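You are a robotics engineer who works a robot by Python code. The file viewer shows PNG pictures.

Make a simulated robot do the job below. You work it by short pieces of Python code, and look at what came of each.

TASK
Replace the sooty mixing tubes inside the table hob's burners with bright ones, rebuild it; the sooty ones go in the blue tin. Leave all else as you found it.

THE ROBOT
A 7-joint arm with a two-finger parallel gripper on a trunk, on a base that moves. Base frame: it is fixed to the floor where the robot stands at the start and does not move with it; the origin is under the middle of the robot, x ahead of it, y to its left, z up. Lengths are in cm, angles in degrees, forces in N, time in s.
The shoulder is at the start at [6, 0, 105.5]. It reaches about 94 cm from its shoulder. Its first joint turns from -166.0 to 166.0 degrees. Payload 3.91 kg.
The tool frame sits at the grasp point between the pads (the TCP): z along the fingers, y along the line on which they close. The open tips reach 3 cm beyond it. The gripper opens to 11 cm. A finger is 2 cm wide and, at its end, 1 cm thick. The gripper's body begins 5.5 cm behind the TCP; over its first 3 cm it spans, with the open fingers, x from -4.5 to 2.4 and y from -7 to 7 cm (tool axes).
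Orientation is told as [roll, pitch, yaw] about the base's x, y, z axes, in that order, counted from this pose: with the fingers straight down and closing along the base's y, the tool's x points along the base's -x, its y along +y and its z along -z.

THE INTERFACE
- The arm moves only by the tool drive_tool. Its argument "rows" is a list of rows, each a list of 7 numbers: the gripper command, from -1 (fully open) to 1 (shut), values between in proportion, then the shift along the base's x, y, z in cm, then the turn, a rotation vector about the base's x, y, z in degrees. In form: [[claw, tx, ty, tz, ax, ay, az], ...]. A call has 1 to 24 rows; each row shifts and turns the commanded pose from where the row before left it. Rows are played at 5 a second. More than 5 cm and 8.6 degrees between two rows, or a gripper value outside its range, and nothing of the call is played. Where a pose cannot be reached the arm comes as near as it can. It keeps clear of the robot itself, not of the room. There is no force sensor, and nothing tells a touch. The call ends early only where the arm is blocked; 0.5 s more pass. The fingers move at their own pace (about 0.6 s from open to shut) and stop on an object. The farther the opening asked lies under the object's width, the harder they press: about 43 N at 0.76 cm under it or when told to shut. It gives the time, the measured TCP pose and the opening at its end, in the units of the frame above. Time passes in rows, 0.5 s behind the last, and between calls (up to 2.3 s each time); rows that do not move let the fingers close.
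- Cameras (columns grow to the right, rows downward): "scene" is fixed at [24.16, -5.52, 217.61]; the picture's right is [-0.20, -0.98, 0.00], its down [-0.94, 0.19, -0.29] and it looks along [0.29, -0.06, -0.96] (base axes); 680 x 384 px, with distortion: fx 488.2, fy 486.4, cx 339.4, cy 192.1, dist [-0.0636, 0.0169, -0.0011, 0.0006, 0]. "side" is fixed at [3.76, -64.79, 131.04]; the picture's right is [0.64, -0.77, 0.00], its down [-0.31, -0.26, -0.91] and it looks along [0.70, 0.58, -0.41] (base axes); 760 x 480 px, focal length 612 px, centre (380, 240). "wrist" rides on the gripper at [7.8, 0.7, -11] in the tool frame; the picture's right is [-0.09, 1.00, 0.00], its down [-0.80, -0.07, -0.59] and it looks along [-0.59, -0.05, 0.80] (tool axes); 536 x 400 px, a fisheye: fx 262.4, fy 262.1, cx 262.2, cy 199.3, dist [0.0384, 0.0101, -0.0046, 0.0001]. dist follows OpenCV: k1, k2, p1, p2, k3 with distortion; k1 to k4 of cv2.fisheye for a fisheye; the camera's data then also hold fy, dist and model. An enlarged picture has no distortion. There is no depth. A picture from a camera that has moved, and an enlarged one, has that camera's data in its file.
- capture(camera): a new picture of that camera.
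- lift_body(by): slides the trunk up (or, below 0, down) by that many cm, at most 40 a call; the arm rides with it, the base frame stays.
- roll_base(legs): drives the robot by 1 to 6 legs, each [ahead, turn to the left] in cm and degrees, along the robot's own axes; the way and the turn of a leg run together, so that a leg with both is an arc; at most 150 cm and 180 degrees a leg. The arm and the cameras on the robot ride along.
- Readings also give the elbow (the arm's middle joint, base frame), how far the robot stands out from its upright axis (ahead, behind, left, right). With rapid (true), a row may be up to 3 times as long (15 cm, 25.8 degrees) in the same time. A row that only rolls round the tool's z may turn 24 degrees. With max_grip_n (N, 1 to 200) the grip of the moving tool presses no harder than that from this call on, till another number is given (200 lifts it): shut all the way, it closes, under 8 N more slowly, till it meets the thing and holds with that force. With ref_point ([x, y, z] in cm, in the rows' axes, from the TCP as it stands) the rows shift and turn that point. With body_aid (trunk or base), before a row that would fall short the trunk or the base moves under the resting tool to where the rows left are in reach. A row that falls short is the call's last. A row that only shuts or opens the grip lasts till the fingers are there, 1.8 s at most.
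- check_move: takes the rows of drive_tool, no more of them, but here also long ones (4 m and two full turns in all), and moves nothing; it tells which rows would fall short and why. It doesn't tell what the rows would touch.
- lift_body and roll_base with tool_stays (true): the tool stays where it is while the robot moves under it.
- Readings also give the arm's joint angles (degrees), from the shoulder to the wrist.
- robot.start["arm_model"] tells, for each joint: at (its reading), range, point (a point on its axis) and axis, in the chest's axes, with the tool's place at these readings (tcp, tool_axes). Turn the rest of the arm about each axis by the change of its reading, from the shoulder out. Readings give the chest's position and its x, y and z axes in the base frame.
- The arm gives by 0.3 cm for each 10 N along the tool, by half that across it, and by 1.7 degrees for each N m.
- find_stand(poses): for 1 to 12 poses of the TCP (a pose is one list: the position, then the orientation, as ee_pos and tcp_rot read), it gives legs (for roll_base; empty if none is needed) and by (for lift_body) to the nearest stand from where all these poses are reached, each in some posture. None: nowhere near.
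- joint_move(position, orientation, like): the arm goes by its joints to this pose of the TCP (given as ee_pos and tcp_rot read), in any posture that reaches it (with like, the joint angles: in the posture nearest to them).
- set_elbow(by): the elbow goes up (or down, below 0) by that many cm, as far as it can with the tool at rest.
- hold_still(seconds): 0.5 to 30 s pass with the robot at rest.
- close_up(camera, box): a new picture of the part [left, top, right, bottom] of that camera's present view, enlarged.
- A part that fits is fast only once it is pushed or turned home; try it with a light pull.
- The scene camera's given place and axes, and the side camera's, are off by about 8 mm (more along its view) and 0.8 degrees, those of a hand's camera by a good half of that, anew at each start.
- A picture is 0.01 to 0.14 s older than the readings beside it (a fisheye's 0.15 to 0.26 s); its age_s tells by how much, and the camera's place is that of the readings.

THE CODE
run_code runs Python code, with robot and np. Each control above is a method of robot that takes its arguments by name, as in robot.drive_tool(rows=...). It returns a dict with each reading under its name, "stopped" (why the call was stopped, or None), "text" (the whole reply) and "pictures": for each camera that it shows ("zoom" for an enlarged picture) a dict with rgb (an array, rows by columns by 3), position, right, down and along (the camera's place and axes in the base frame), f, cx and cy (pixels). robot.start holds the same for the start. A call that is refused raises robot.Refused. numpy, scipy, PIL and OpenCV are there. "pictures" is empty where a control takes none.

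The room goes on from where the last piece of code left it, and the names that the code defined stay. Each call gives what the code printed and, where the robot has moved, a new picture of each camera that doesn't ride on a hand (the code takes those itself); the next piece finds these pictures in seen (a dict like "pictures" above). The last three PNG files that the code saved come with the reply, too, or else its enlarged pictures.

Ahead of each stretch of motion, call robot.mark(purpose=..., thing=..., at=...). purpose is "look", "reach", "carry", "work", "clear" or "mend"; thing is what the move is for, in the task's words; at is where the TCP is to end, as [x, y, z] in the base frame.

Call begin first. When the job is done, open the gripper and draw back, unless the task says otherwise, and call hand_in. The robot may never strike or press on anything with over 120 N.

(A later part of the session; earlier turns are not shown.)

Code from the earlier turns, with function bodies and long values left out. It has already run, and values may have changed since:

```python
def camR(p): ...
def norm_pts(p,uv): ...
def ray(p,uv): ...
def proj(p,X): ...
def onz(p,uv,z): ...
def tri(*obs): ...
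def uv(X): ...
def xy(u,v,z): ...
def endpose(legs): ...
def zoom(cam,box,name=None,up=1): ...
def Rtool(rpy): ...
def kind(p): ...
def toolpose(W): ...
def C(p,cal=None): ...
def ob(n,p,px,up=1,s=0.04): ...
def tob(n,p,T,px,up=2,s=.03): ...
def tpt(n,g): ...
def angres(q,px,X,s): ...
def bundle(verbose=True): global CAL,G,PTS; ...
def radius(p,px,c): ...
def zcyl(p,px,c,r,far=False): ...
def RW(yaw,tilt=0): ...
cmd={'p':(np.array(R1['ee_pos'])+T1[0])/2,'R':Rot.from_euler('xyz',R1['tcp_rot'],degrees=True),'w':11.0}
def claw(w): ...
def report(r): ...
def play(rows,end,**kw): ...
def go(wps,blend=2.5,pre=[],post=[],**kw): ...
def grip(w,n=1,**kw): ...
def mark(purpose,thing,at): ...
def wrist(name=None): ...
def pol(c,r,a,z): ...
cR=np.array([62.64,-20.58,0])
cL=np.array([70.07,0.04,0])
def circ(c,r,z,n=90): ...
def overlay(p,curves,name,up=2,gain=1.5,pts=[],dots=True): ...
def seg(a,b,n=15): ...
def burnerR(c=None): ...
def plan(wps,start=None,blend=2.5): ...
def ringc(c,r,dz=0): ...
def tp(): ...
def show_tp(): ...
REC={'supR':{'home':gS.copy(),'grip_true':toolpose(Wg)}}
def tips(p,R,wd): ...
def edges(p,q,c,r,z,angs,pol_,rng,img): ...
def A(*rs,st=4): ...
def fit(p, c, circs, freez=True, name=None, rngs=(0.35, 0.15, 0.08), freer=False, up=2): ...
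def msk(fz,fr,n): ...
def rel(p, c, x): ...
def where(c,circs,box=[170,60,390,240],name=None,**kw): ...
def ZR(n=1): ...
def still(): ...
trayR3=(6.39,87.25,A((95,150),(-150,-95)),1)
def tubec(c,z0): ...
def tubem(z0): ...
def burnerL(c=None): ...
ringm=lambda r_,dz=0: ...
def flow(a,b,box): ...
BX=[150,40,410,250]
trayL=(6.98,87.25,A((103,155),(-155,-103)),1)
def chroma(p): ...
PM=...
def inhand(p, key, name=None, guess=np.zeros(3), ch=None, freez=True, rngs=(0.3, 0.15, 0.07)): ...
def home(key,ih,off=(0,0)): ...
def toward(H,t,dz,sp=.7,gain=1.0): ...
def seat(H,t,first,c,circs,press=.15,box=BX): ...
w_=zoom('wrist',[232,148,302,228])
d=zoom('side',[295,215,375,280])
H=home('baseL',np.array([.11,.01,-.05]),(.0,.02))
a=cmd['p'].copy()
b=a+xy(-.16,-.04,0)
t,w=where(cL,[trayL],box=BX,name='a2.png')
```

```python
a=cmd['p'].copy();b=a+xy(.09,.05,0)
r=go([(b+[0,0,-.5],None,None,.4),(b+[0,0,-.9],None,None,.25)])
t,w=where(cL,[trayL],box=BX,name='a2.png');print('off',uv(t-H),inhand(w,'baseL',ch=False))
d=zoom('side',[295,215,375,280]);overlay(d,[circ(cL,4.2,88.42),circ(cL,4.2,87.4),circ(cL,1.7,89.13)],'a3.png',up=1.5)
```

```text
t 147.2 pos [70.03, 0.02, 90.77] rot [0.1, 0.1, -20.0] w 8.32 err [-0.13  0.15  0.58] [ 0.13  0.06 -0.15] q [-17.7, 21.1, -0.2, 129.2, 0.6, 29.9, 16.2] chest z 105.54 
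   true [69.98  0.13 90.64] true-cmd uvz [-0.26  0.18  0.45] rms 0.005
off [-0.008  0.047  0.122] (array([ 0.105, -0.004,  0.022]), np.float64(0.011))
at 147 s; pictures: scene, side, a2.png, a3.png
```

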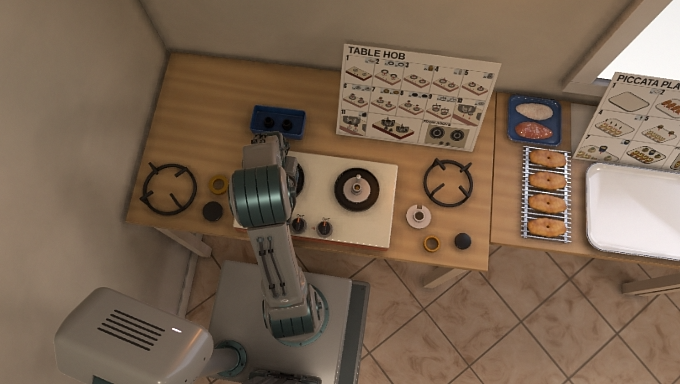

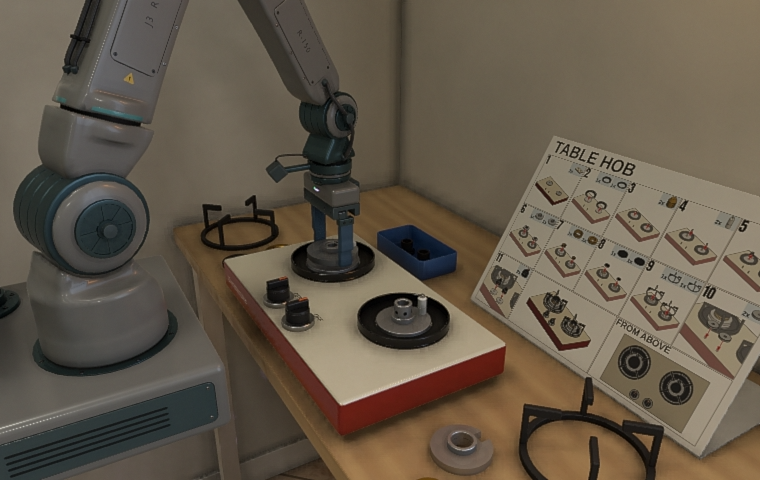

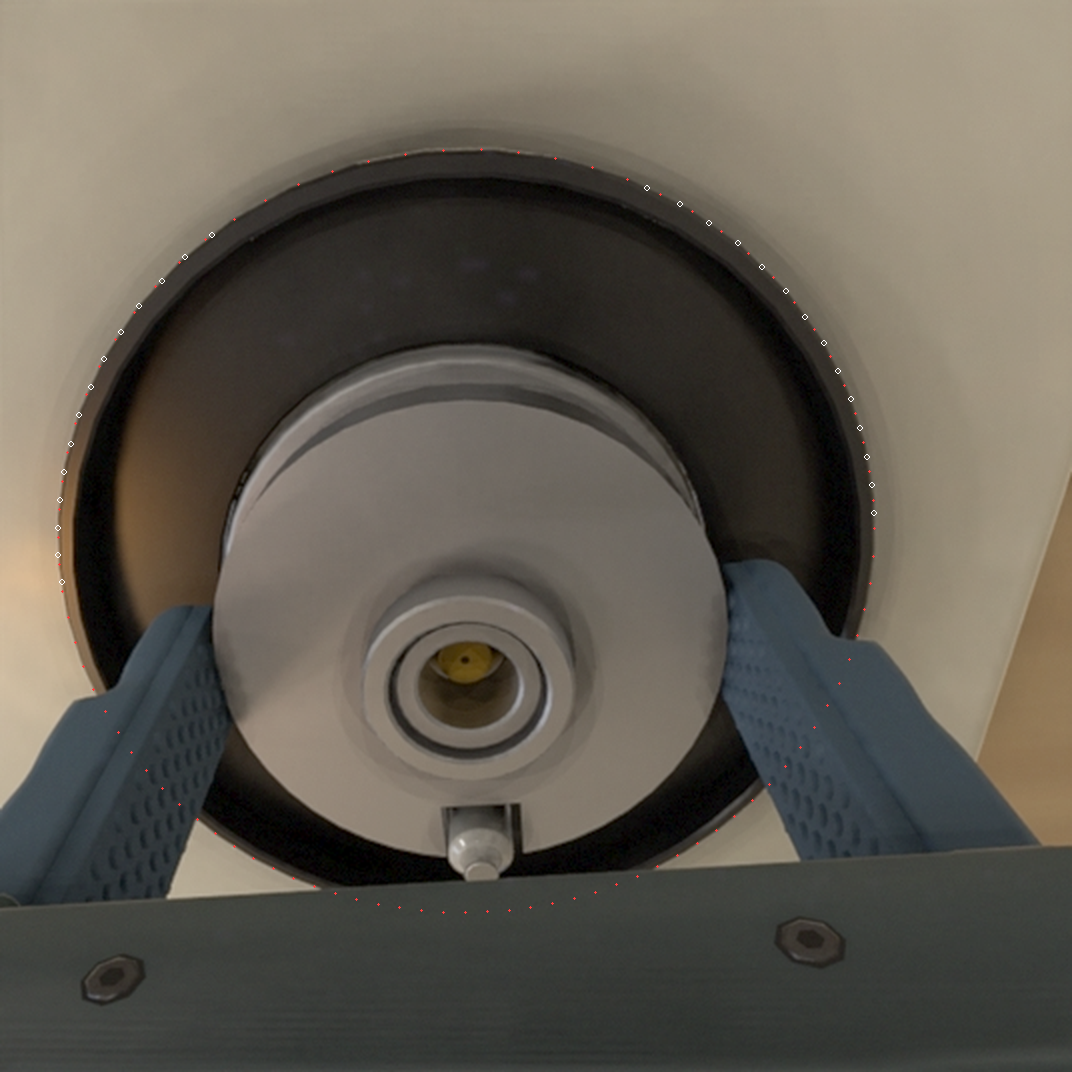

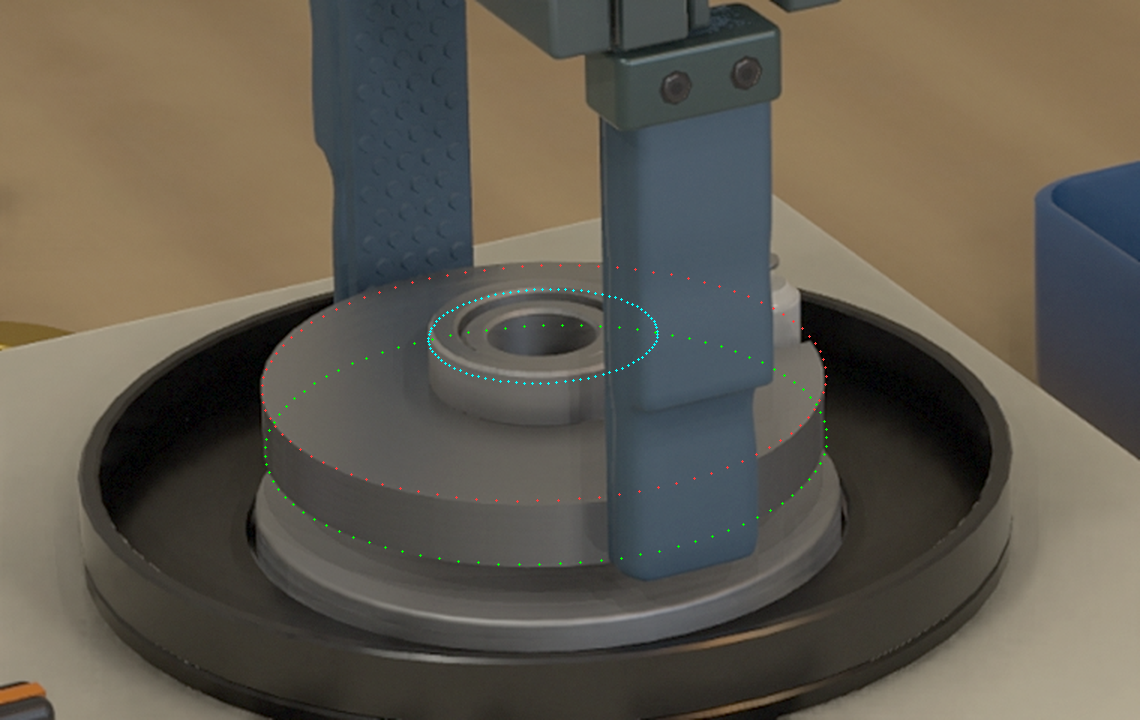

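```python
mark('clear','left burner base',cmd['p']+[0,0,5])
r=grip(10)
wbL=zoom('wrist',BX)
pB=REC['baseR']['lay']
mark('reach','right burner base',pB)
a=cmd['p'].copy()
r=go([(a+[0,0,5.5],None,None,3),(pB+[0,0,12],None,9,4.5),(pB+[0,0,1.5],None,None,3),(pB+[0,0,.05],None,None,1)],blend=3)
still()
BR=[160,50,400,250]
w=zoom('wrist',BR);ih,rms=inhand(w,'baseR',name='a1.png');print(ih,rms)
d=zoom('side',[295,215,375,280]);overlay(d,[circ(cL,4.2,88.42),circ(cL,4.2,87.4),circ(cL,1.7,89.13)],'a3.png',up=1.5)
x,rms=fit(wbL,cL,[trayL]);x2,rms2=fit(wbL,cL+x[:3]*[1,1,0],[(r_,z+x[2],a_,po) for r_,z,a_,po in PM['baseL'][0]],name='a2.png');print('base L against tray',uv(x2[:3]),rms2)
```

```text
t 147.8 pos [69.99, 0.05, 90.44] rot [0.0, 0.1, -20.0] w 10.01 err [-0.17  0.18  0.25] [ 0.03  0.09 -0.15] q [-17.8, 21.3, -0.3, 129.3, 0.5, 29.6, 16.4] chest z 105.52 
t 151.8 pos [52.23, -37.32, 83.2] rot [0.3, -0.1, -19.8] w 9.02 err [-0.21  0.    0.27] [ 0.25 -0.2   0.05] q [34.1, 37.2, -10.3, 117.8, 14.7, 26.3, -56.4] chest z 105.49 
[ 0.108  0.217 -0.284] 0.006
base L against tray [-0.006  0.072  0.028] 0.008444969046198729
at 152 s; pictures: scene, side, a1.png, a3.png, a2.png
```

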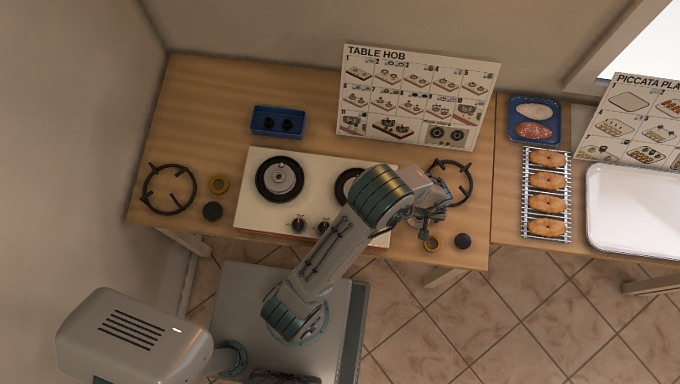

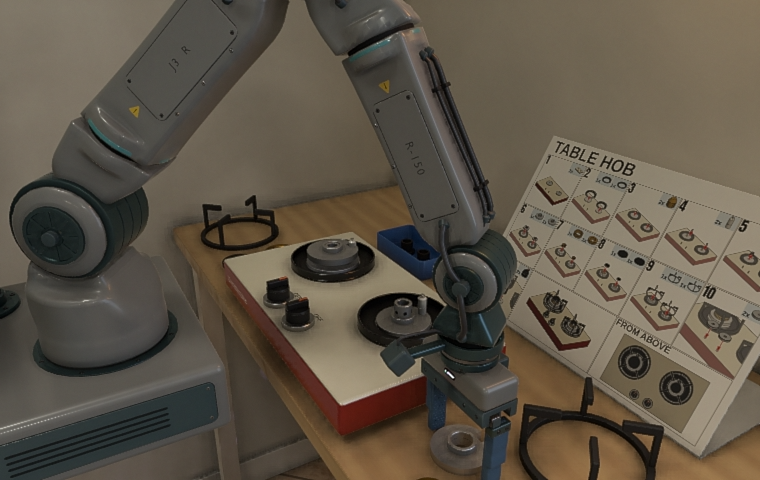

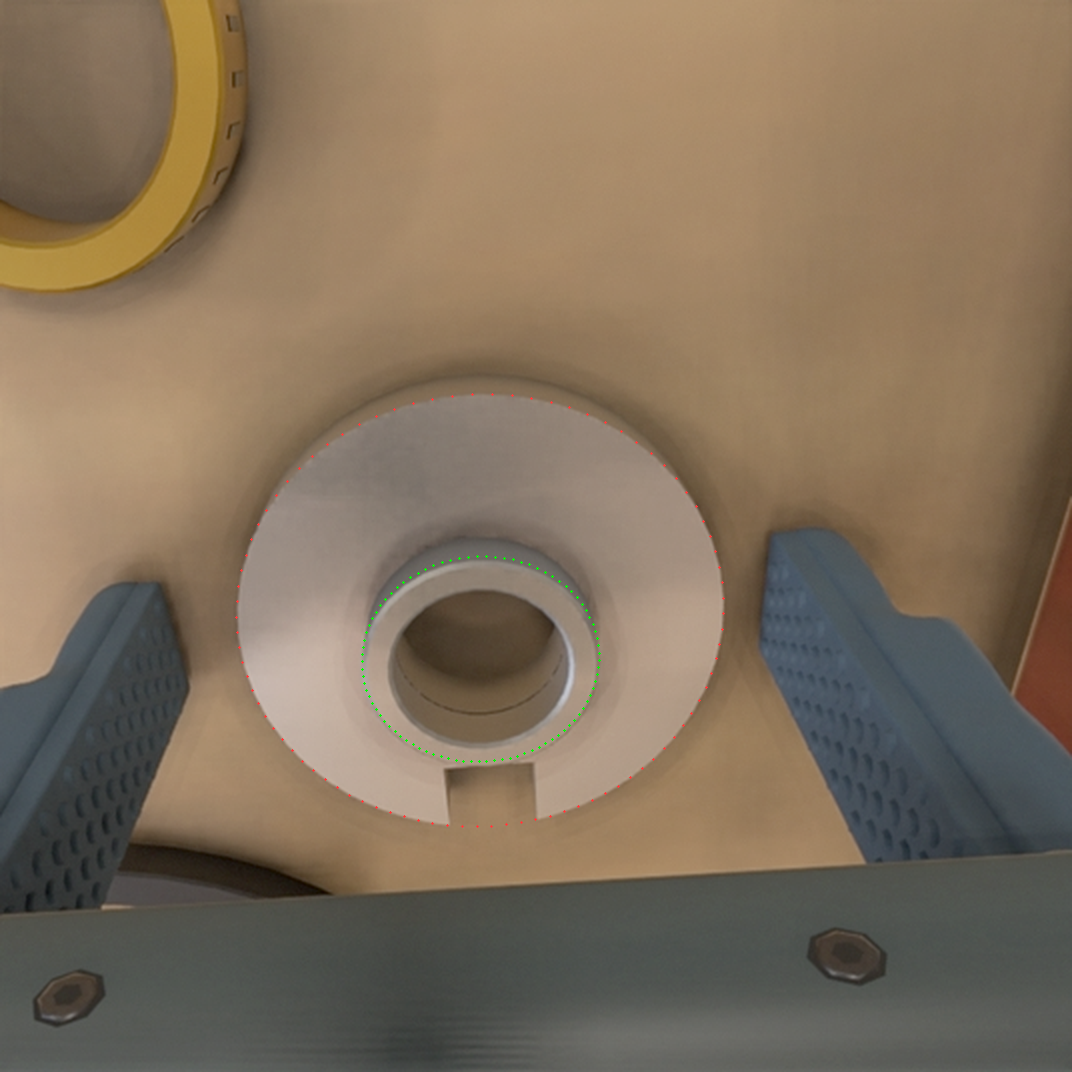

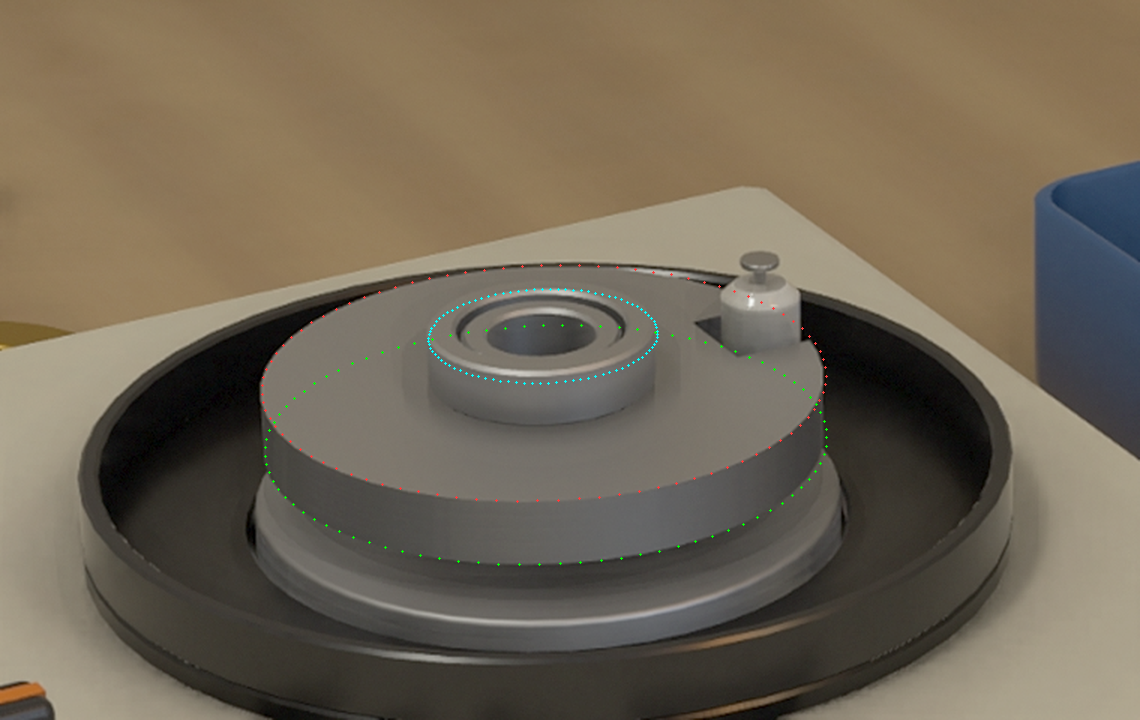

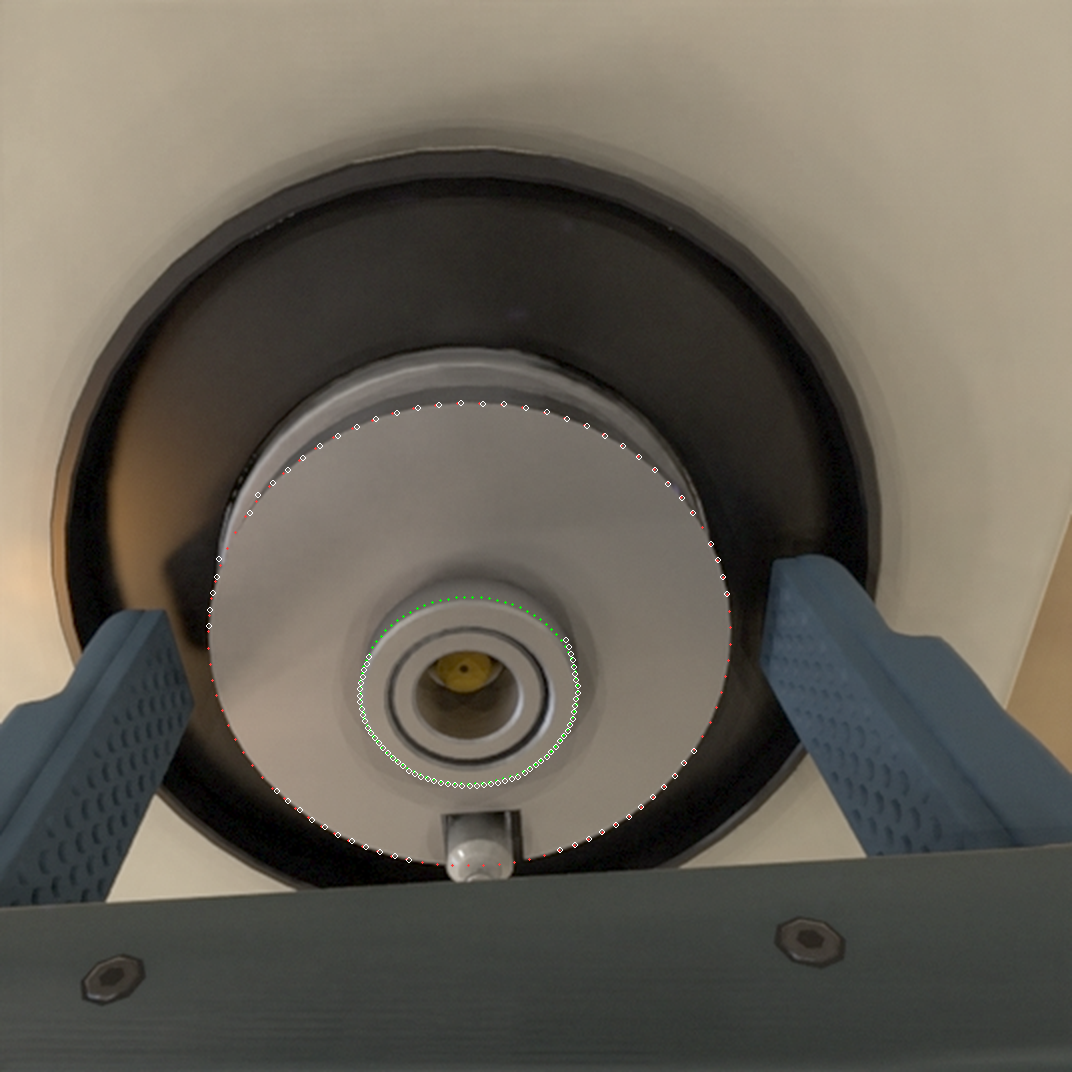

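```python
offBaseL=(-.006,.072)
r=go([(cmd['p']+xy(.1,.2,-.12),None,8.2,.4)],post=[[1,0,0,0,0,0,0]],max_grip_n=22);cmd['w']=0
w=zoom('wrist',BR);ih,rms=inhand(w,'baseR',name='a1.png');print(ih,rms)
offT=(-.085,.05)
H=home('baseR',ih,offT);print(H)
BIAS=xy(-.1,.15,.1)
mark('carry','right burner base',H)
a=cmd['p'].copy()
r=go([(a+[0,0,12],None,None,3.5),(H-BIAS+[0,0,5.5],None,None,4),(H-BIAS+[0,0,2.6],None,None,2)],blend=3)
still()
t,w=where(cR,[trayR3],box=BR,name='a2.png');print('off',uv(t-H),inhand(w,'baseR',ch=False))
d=zoom('side',[360,265,450,340])
dz=t[2]-H[2];cc=cR+xy(*offT,0)
overlay(d,[circ(cc,3.6,88.42+dz),circ(cc,3.6,87.4+dz),circ(cc,1.7,89.13+dz),circ(cc,1.6,86.6),circ(cc,1.6,87.3)],'a3.png',up=1.5)
```

```text
t 153.6 pos [52.26, -37.05, 83.05] rot [0.3, -0.1, -19.8] w 7.15 err [-0.34  0.12  0.24] [ 0.25 -0.2   0.05] q [33.7, 37.3, -10.2, 118.0, 14.8, 25.9, -56.1] chest z 105.49 
[ 0.026  0.013 -0.131] 0.007
[ 62.549 -20.508  90.54 ]
t 156.4 pos [62.34, -20.58, 93.22] rot [0.3, -0.1, -19.8] w 7.14 err [-0.25  0.1   0.18] [ 0.25 -0.2   0.05] q [7.6, 17.6, -10.0, 128.7, 5.9, 34.0, -22.9] chest z 105.49 
   true [ 62.39 -20.43  93.12] true-cmd uvz [-0.27  0.17  0.08] rms 0.004
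off [-0.17   0.017  2.582] (array([ 0.027,  0.009, -0.124]), np.float64(0.009))
at 157 s; pictures: scene, side, a1.png, a2.png, a3.png
```

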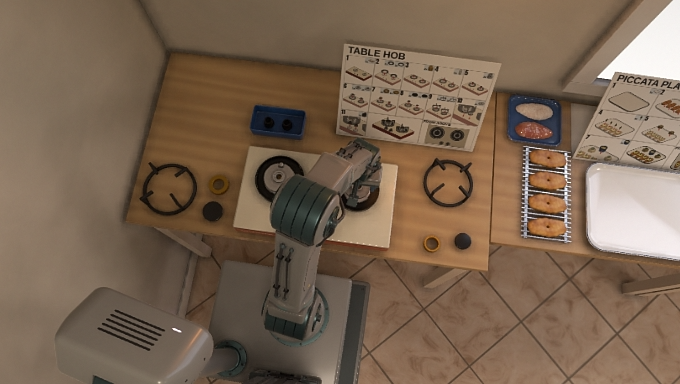

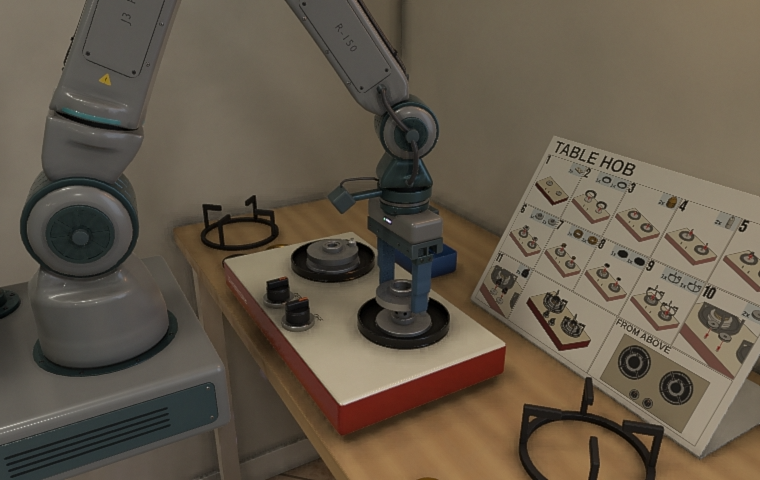

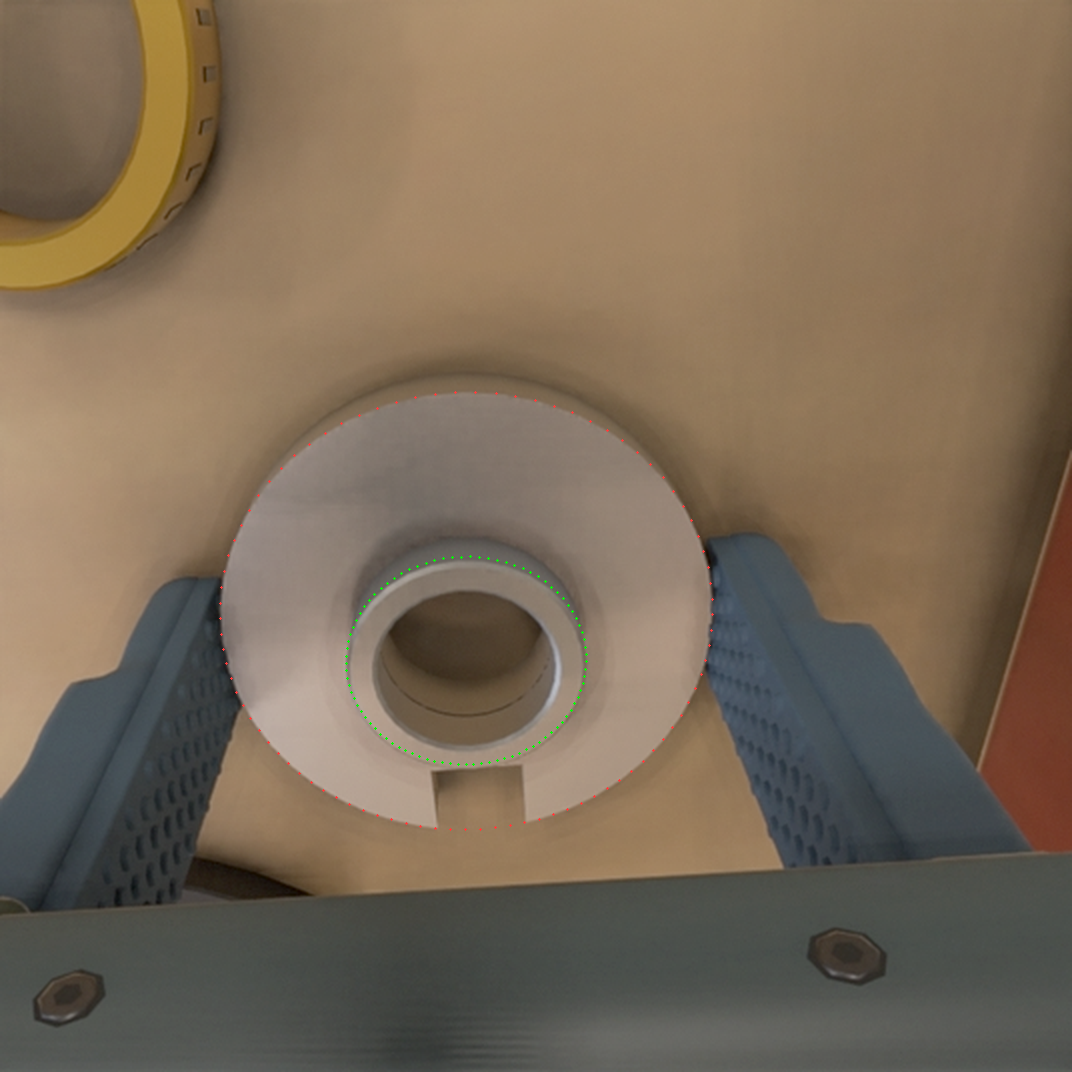

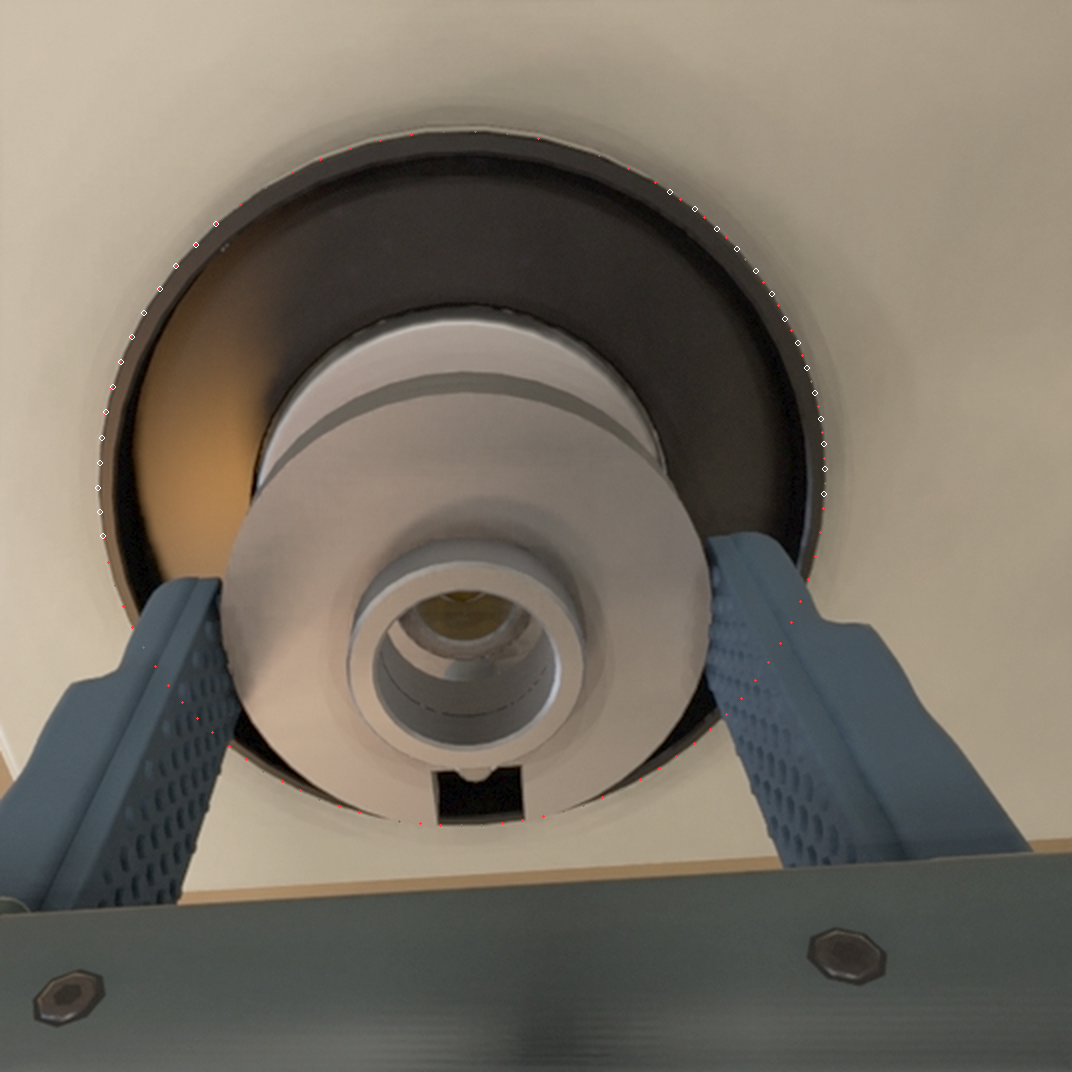

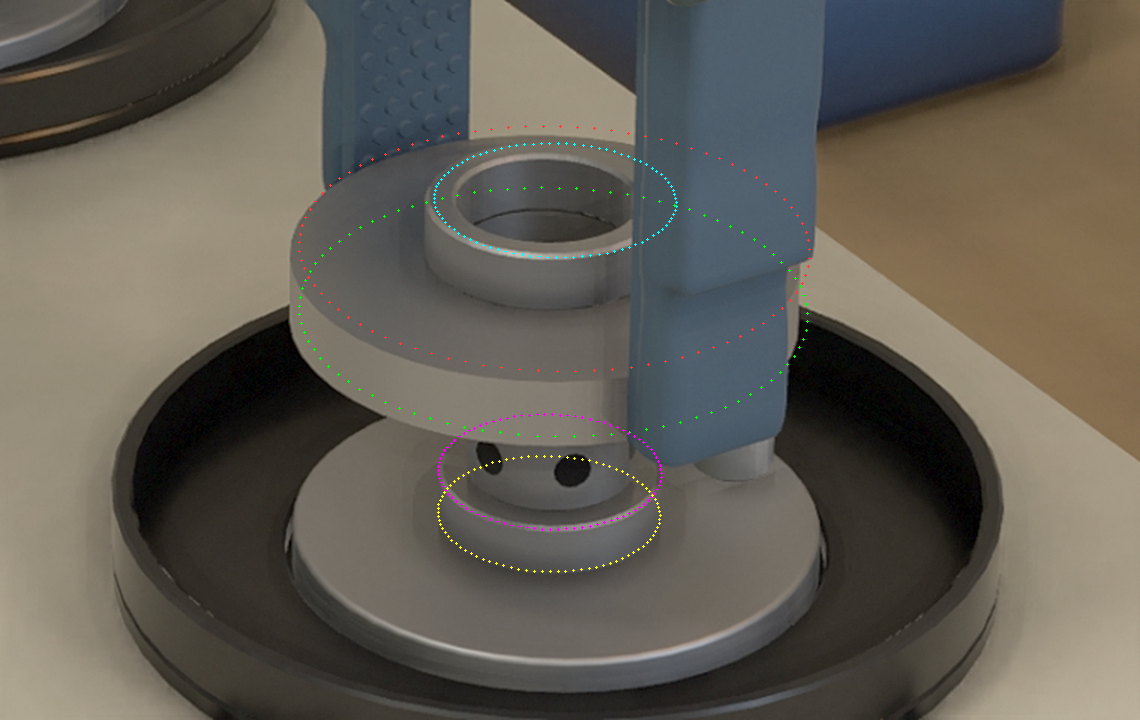

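```python
def enter(H,t,dz0,dz1,c,circs,box):
    # correct sideways above the rim, then sink just past it
    e=H-t;a=cmd['p'].copy();b=a+e*[1,1,0]
    go([(b+[0,0,e[2]+dz0],None,None,.5),(b+[0,0,e[2]+dz1],None,None,.25)],blend=.15)
    t1,w=where(c,circs,box=box,name='a2.png');print('off',uv(t1-H),'asked',dz1)
    return t1,w
t,w=enter(H,t,2.1,1.5,cR,[trayR3],BR)
w_=zoom('wrist',[232,148,302,228]);overlay(w_,[],'a1.png')
```

```text
t 157.9 pos [62.61, -20.7, 92.38] rot [0.2, -0.2, -19.8] w 7.14 err [-0.14  0.06  0.42] [ 0.12 -0.26  0.05] q [7.7, 18.9, -9.7, 128.6, 6.2, 32.9, -23.0] chest z 105.51 
   true [ 62.64 -20.47  92.36] true-cmd uvz [-0.2   0.24  0.4 ] rms 0.004
off [0.072 0.07  1.823] asked 1.5
at 158 s; pictures: scene, side, a2.png, a1.png
```

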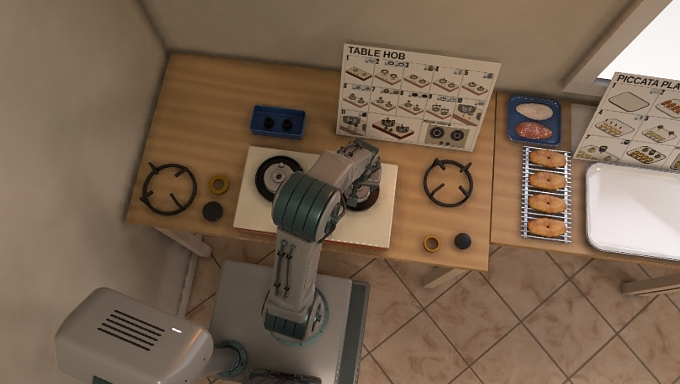

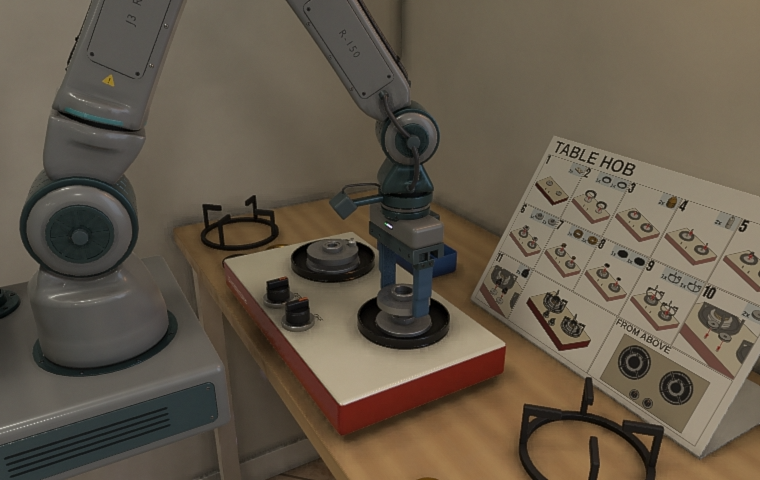

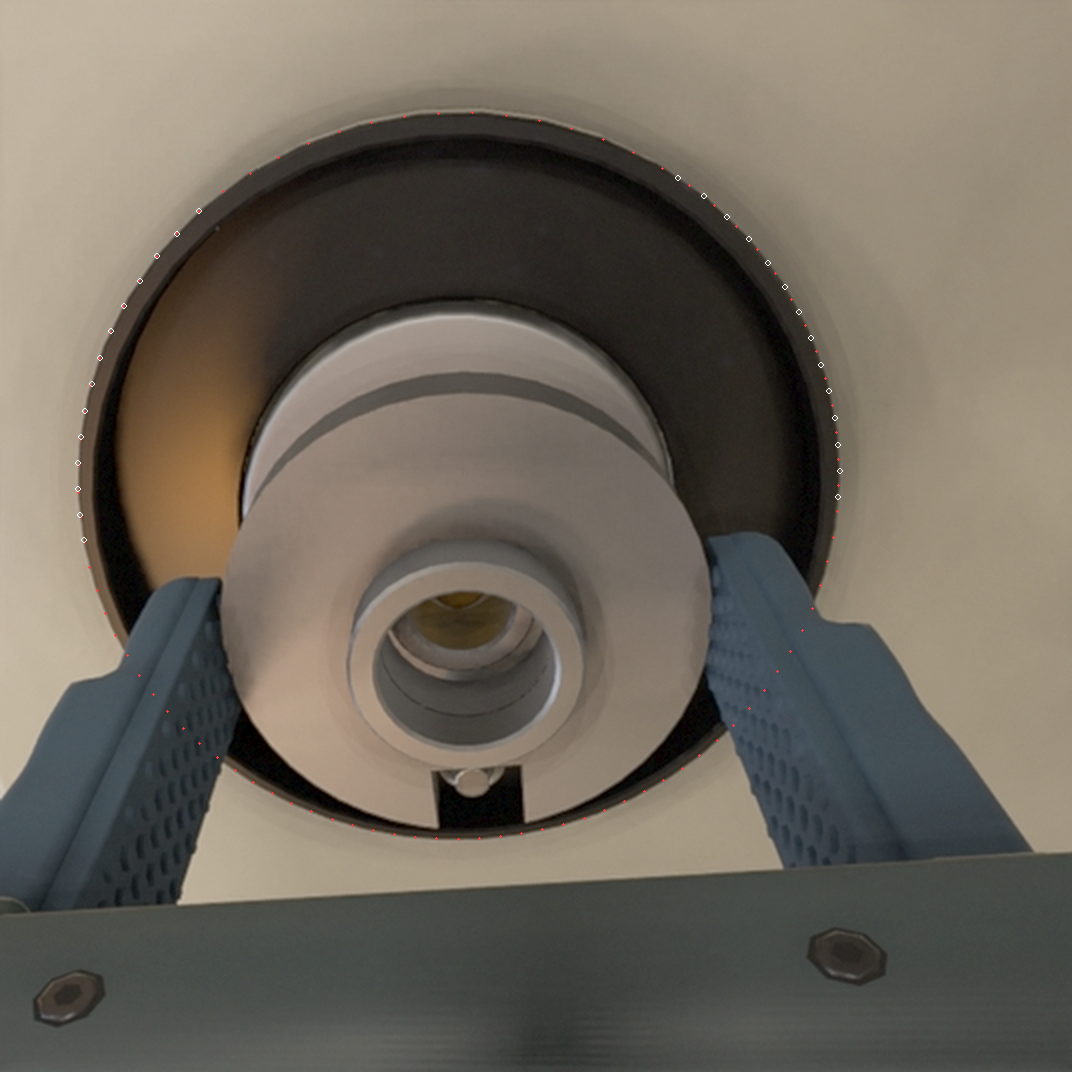

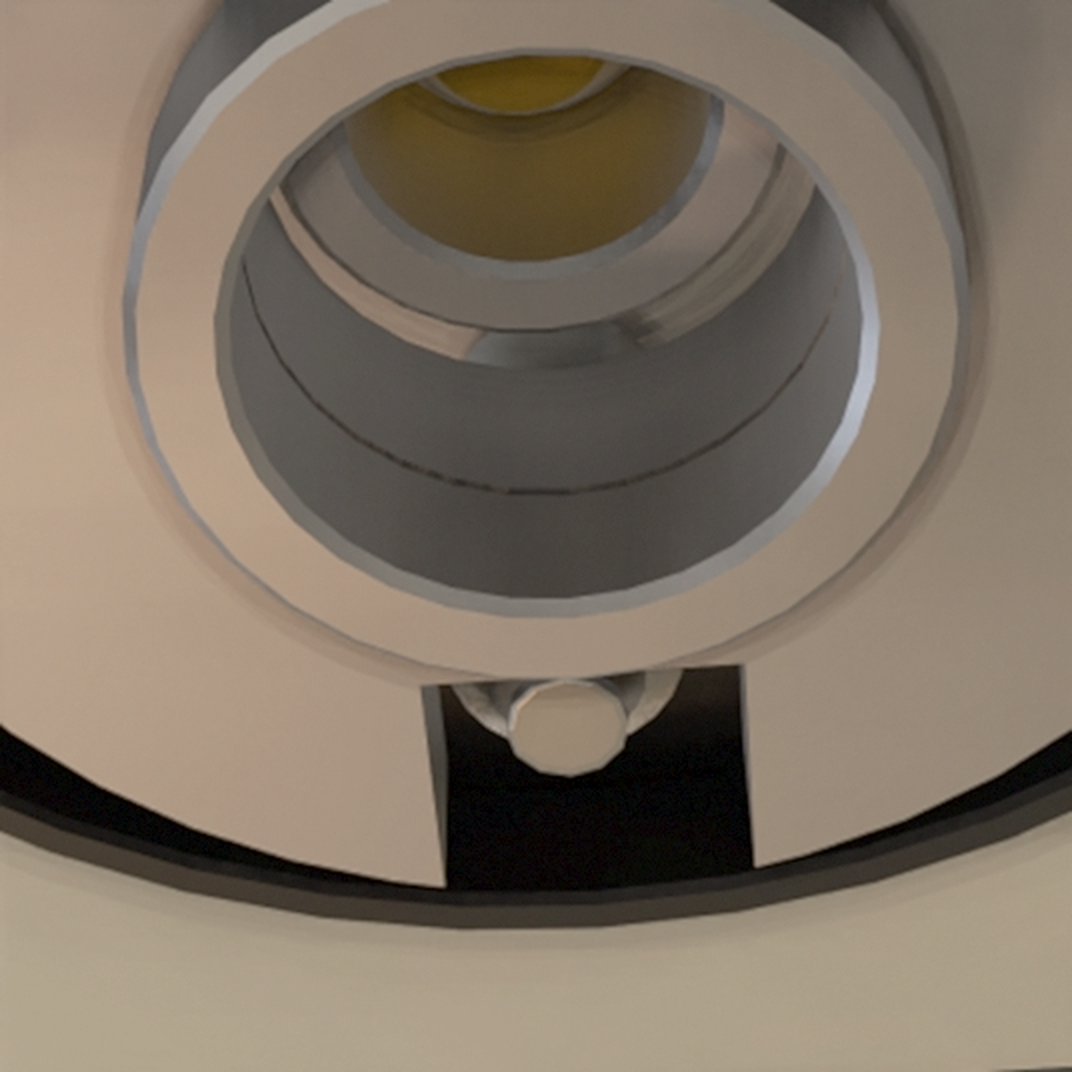

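```python
a=cmd['p'].copy();b=a+xy(-.085,-.09,0)
r=go([(b+[0,0,.15],None,None,.12),(b+[0,0,-.15],None,None,.2)],blend=0)
t,w=where(cR,[trayR3],box=BR,name='a2.png');print('off',uv(t-H))
w_=zoom('wrist',[232,148,302,228]);overlay(w_,[],'a1.png')
```

```text
t 159.0 pos [62.42, -20.67, 92.15] rot [0.3, -0.1, -19.8] w 7.14 err [-0.22  0.14  0.34] [ 0.25 -0.2   0.05] q [8.0, 19.2, -9.6, 128.7, 6.4, 32.5, -23.4] chest z 105.49 
   true [ 62.58 -20.59  92.11] true-cmd uvz [-0.12  0.19  0.3 ] rms 0.005
off [ 0.063 -0.067  1.57 ]
at 159 s; pictures: scene, side, a2.png, a1.png
```

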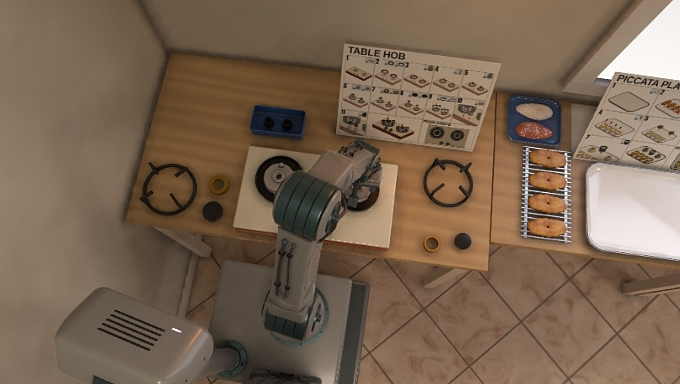

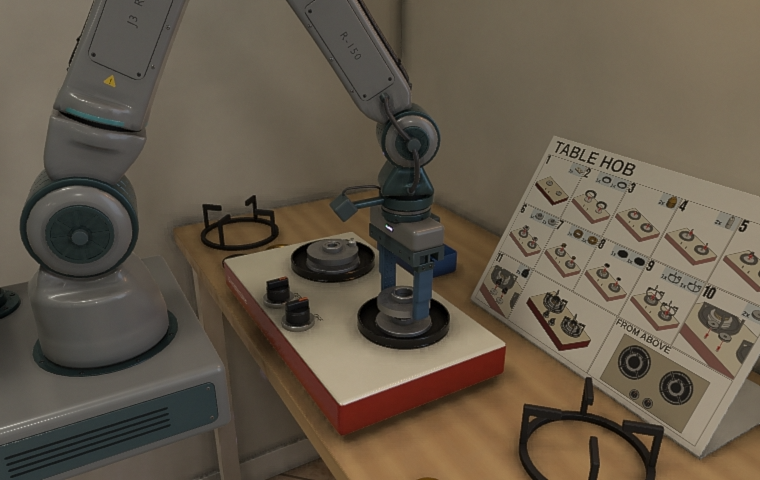

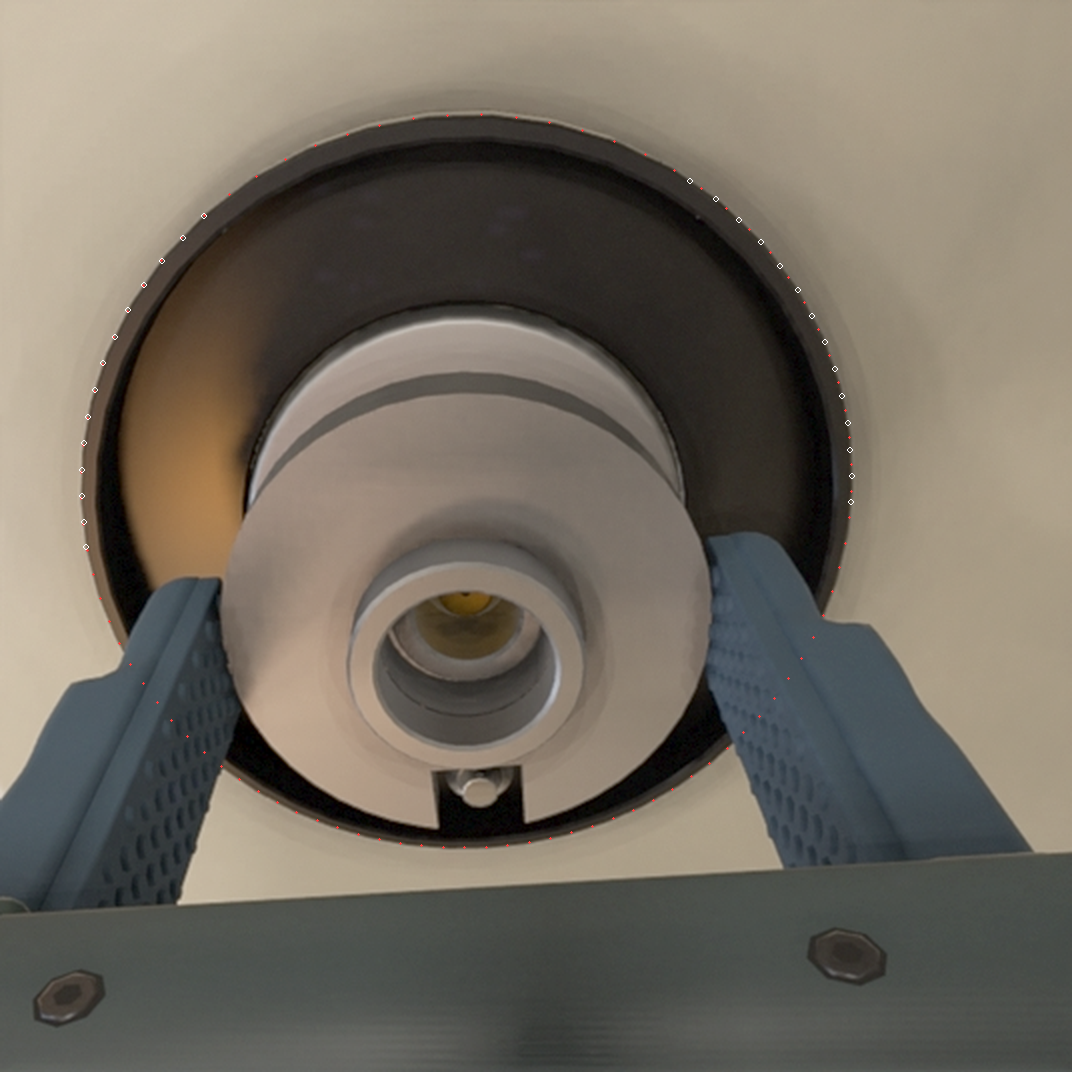

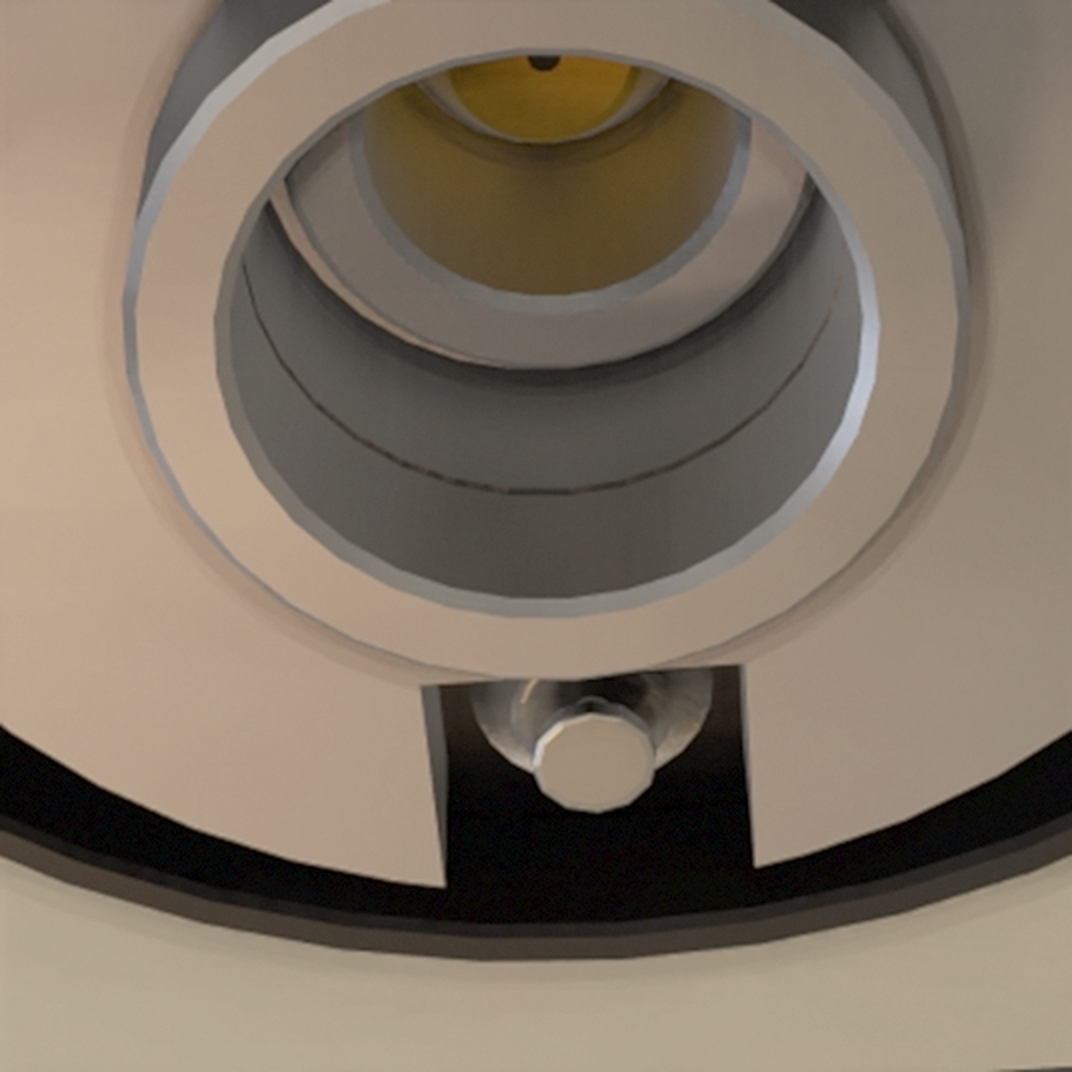

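```python
H=home('baseR',ih,(-.03,0));H[2]+=.05
t,w,ok=seat(H,t,.65,cR,[trayR3],box=BR,press=.1)
print(inhand(w,'baseR',ch=False))
d=zoom('side',[360,265,450,340]);overlay(d,[circ(cR,3.6,88.42),circ(cR,3.6,87.4),circ(cR,1.7,89.13)],'a3.png',up=1.5)
```

```text
t 159.7 pos [62.43, -20.6, 91.38] rot [0.3, -0.1, -19.8] w 7.14 err [-0.2   0.2   0.22] [ 0.25 -0.2   0.05] q [8.2, 20.2, -9.4, 128.8, 6.7, 31.4, -23.7] chest z 105.49 
   true [ 62.62 -20.59  91.52] true-cmd uvz [-0.09  0.19  0.37] rms 0.005
lag 0.06 off [ 0.038 -0.006  0.934]
t 160.7 pos [62.62, -20.67, 90.59] rot [0.3, -0.1, -19.8] w 7.14 err [-0.01  0.13  0.4 ] [ 0.25 -0.2   0.05] q [8.3, 21.3, -9.1, 129.1, 7.0, 30.0, -23.8] chest z 105.5 
   true [ 62.64 -20.54  90.57] true-cmd uvz [-0.08  0.25  0.38] rms 0.005
off [ 0.041  0.053 -0.025]
(array([ 0.029,  0.007, -0.125]), np.float64(0.005))
at 161 s; pictures: scene, side, a2.png, a3.png
```

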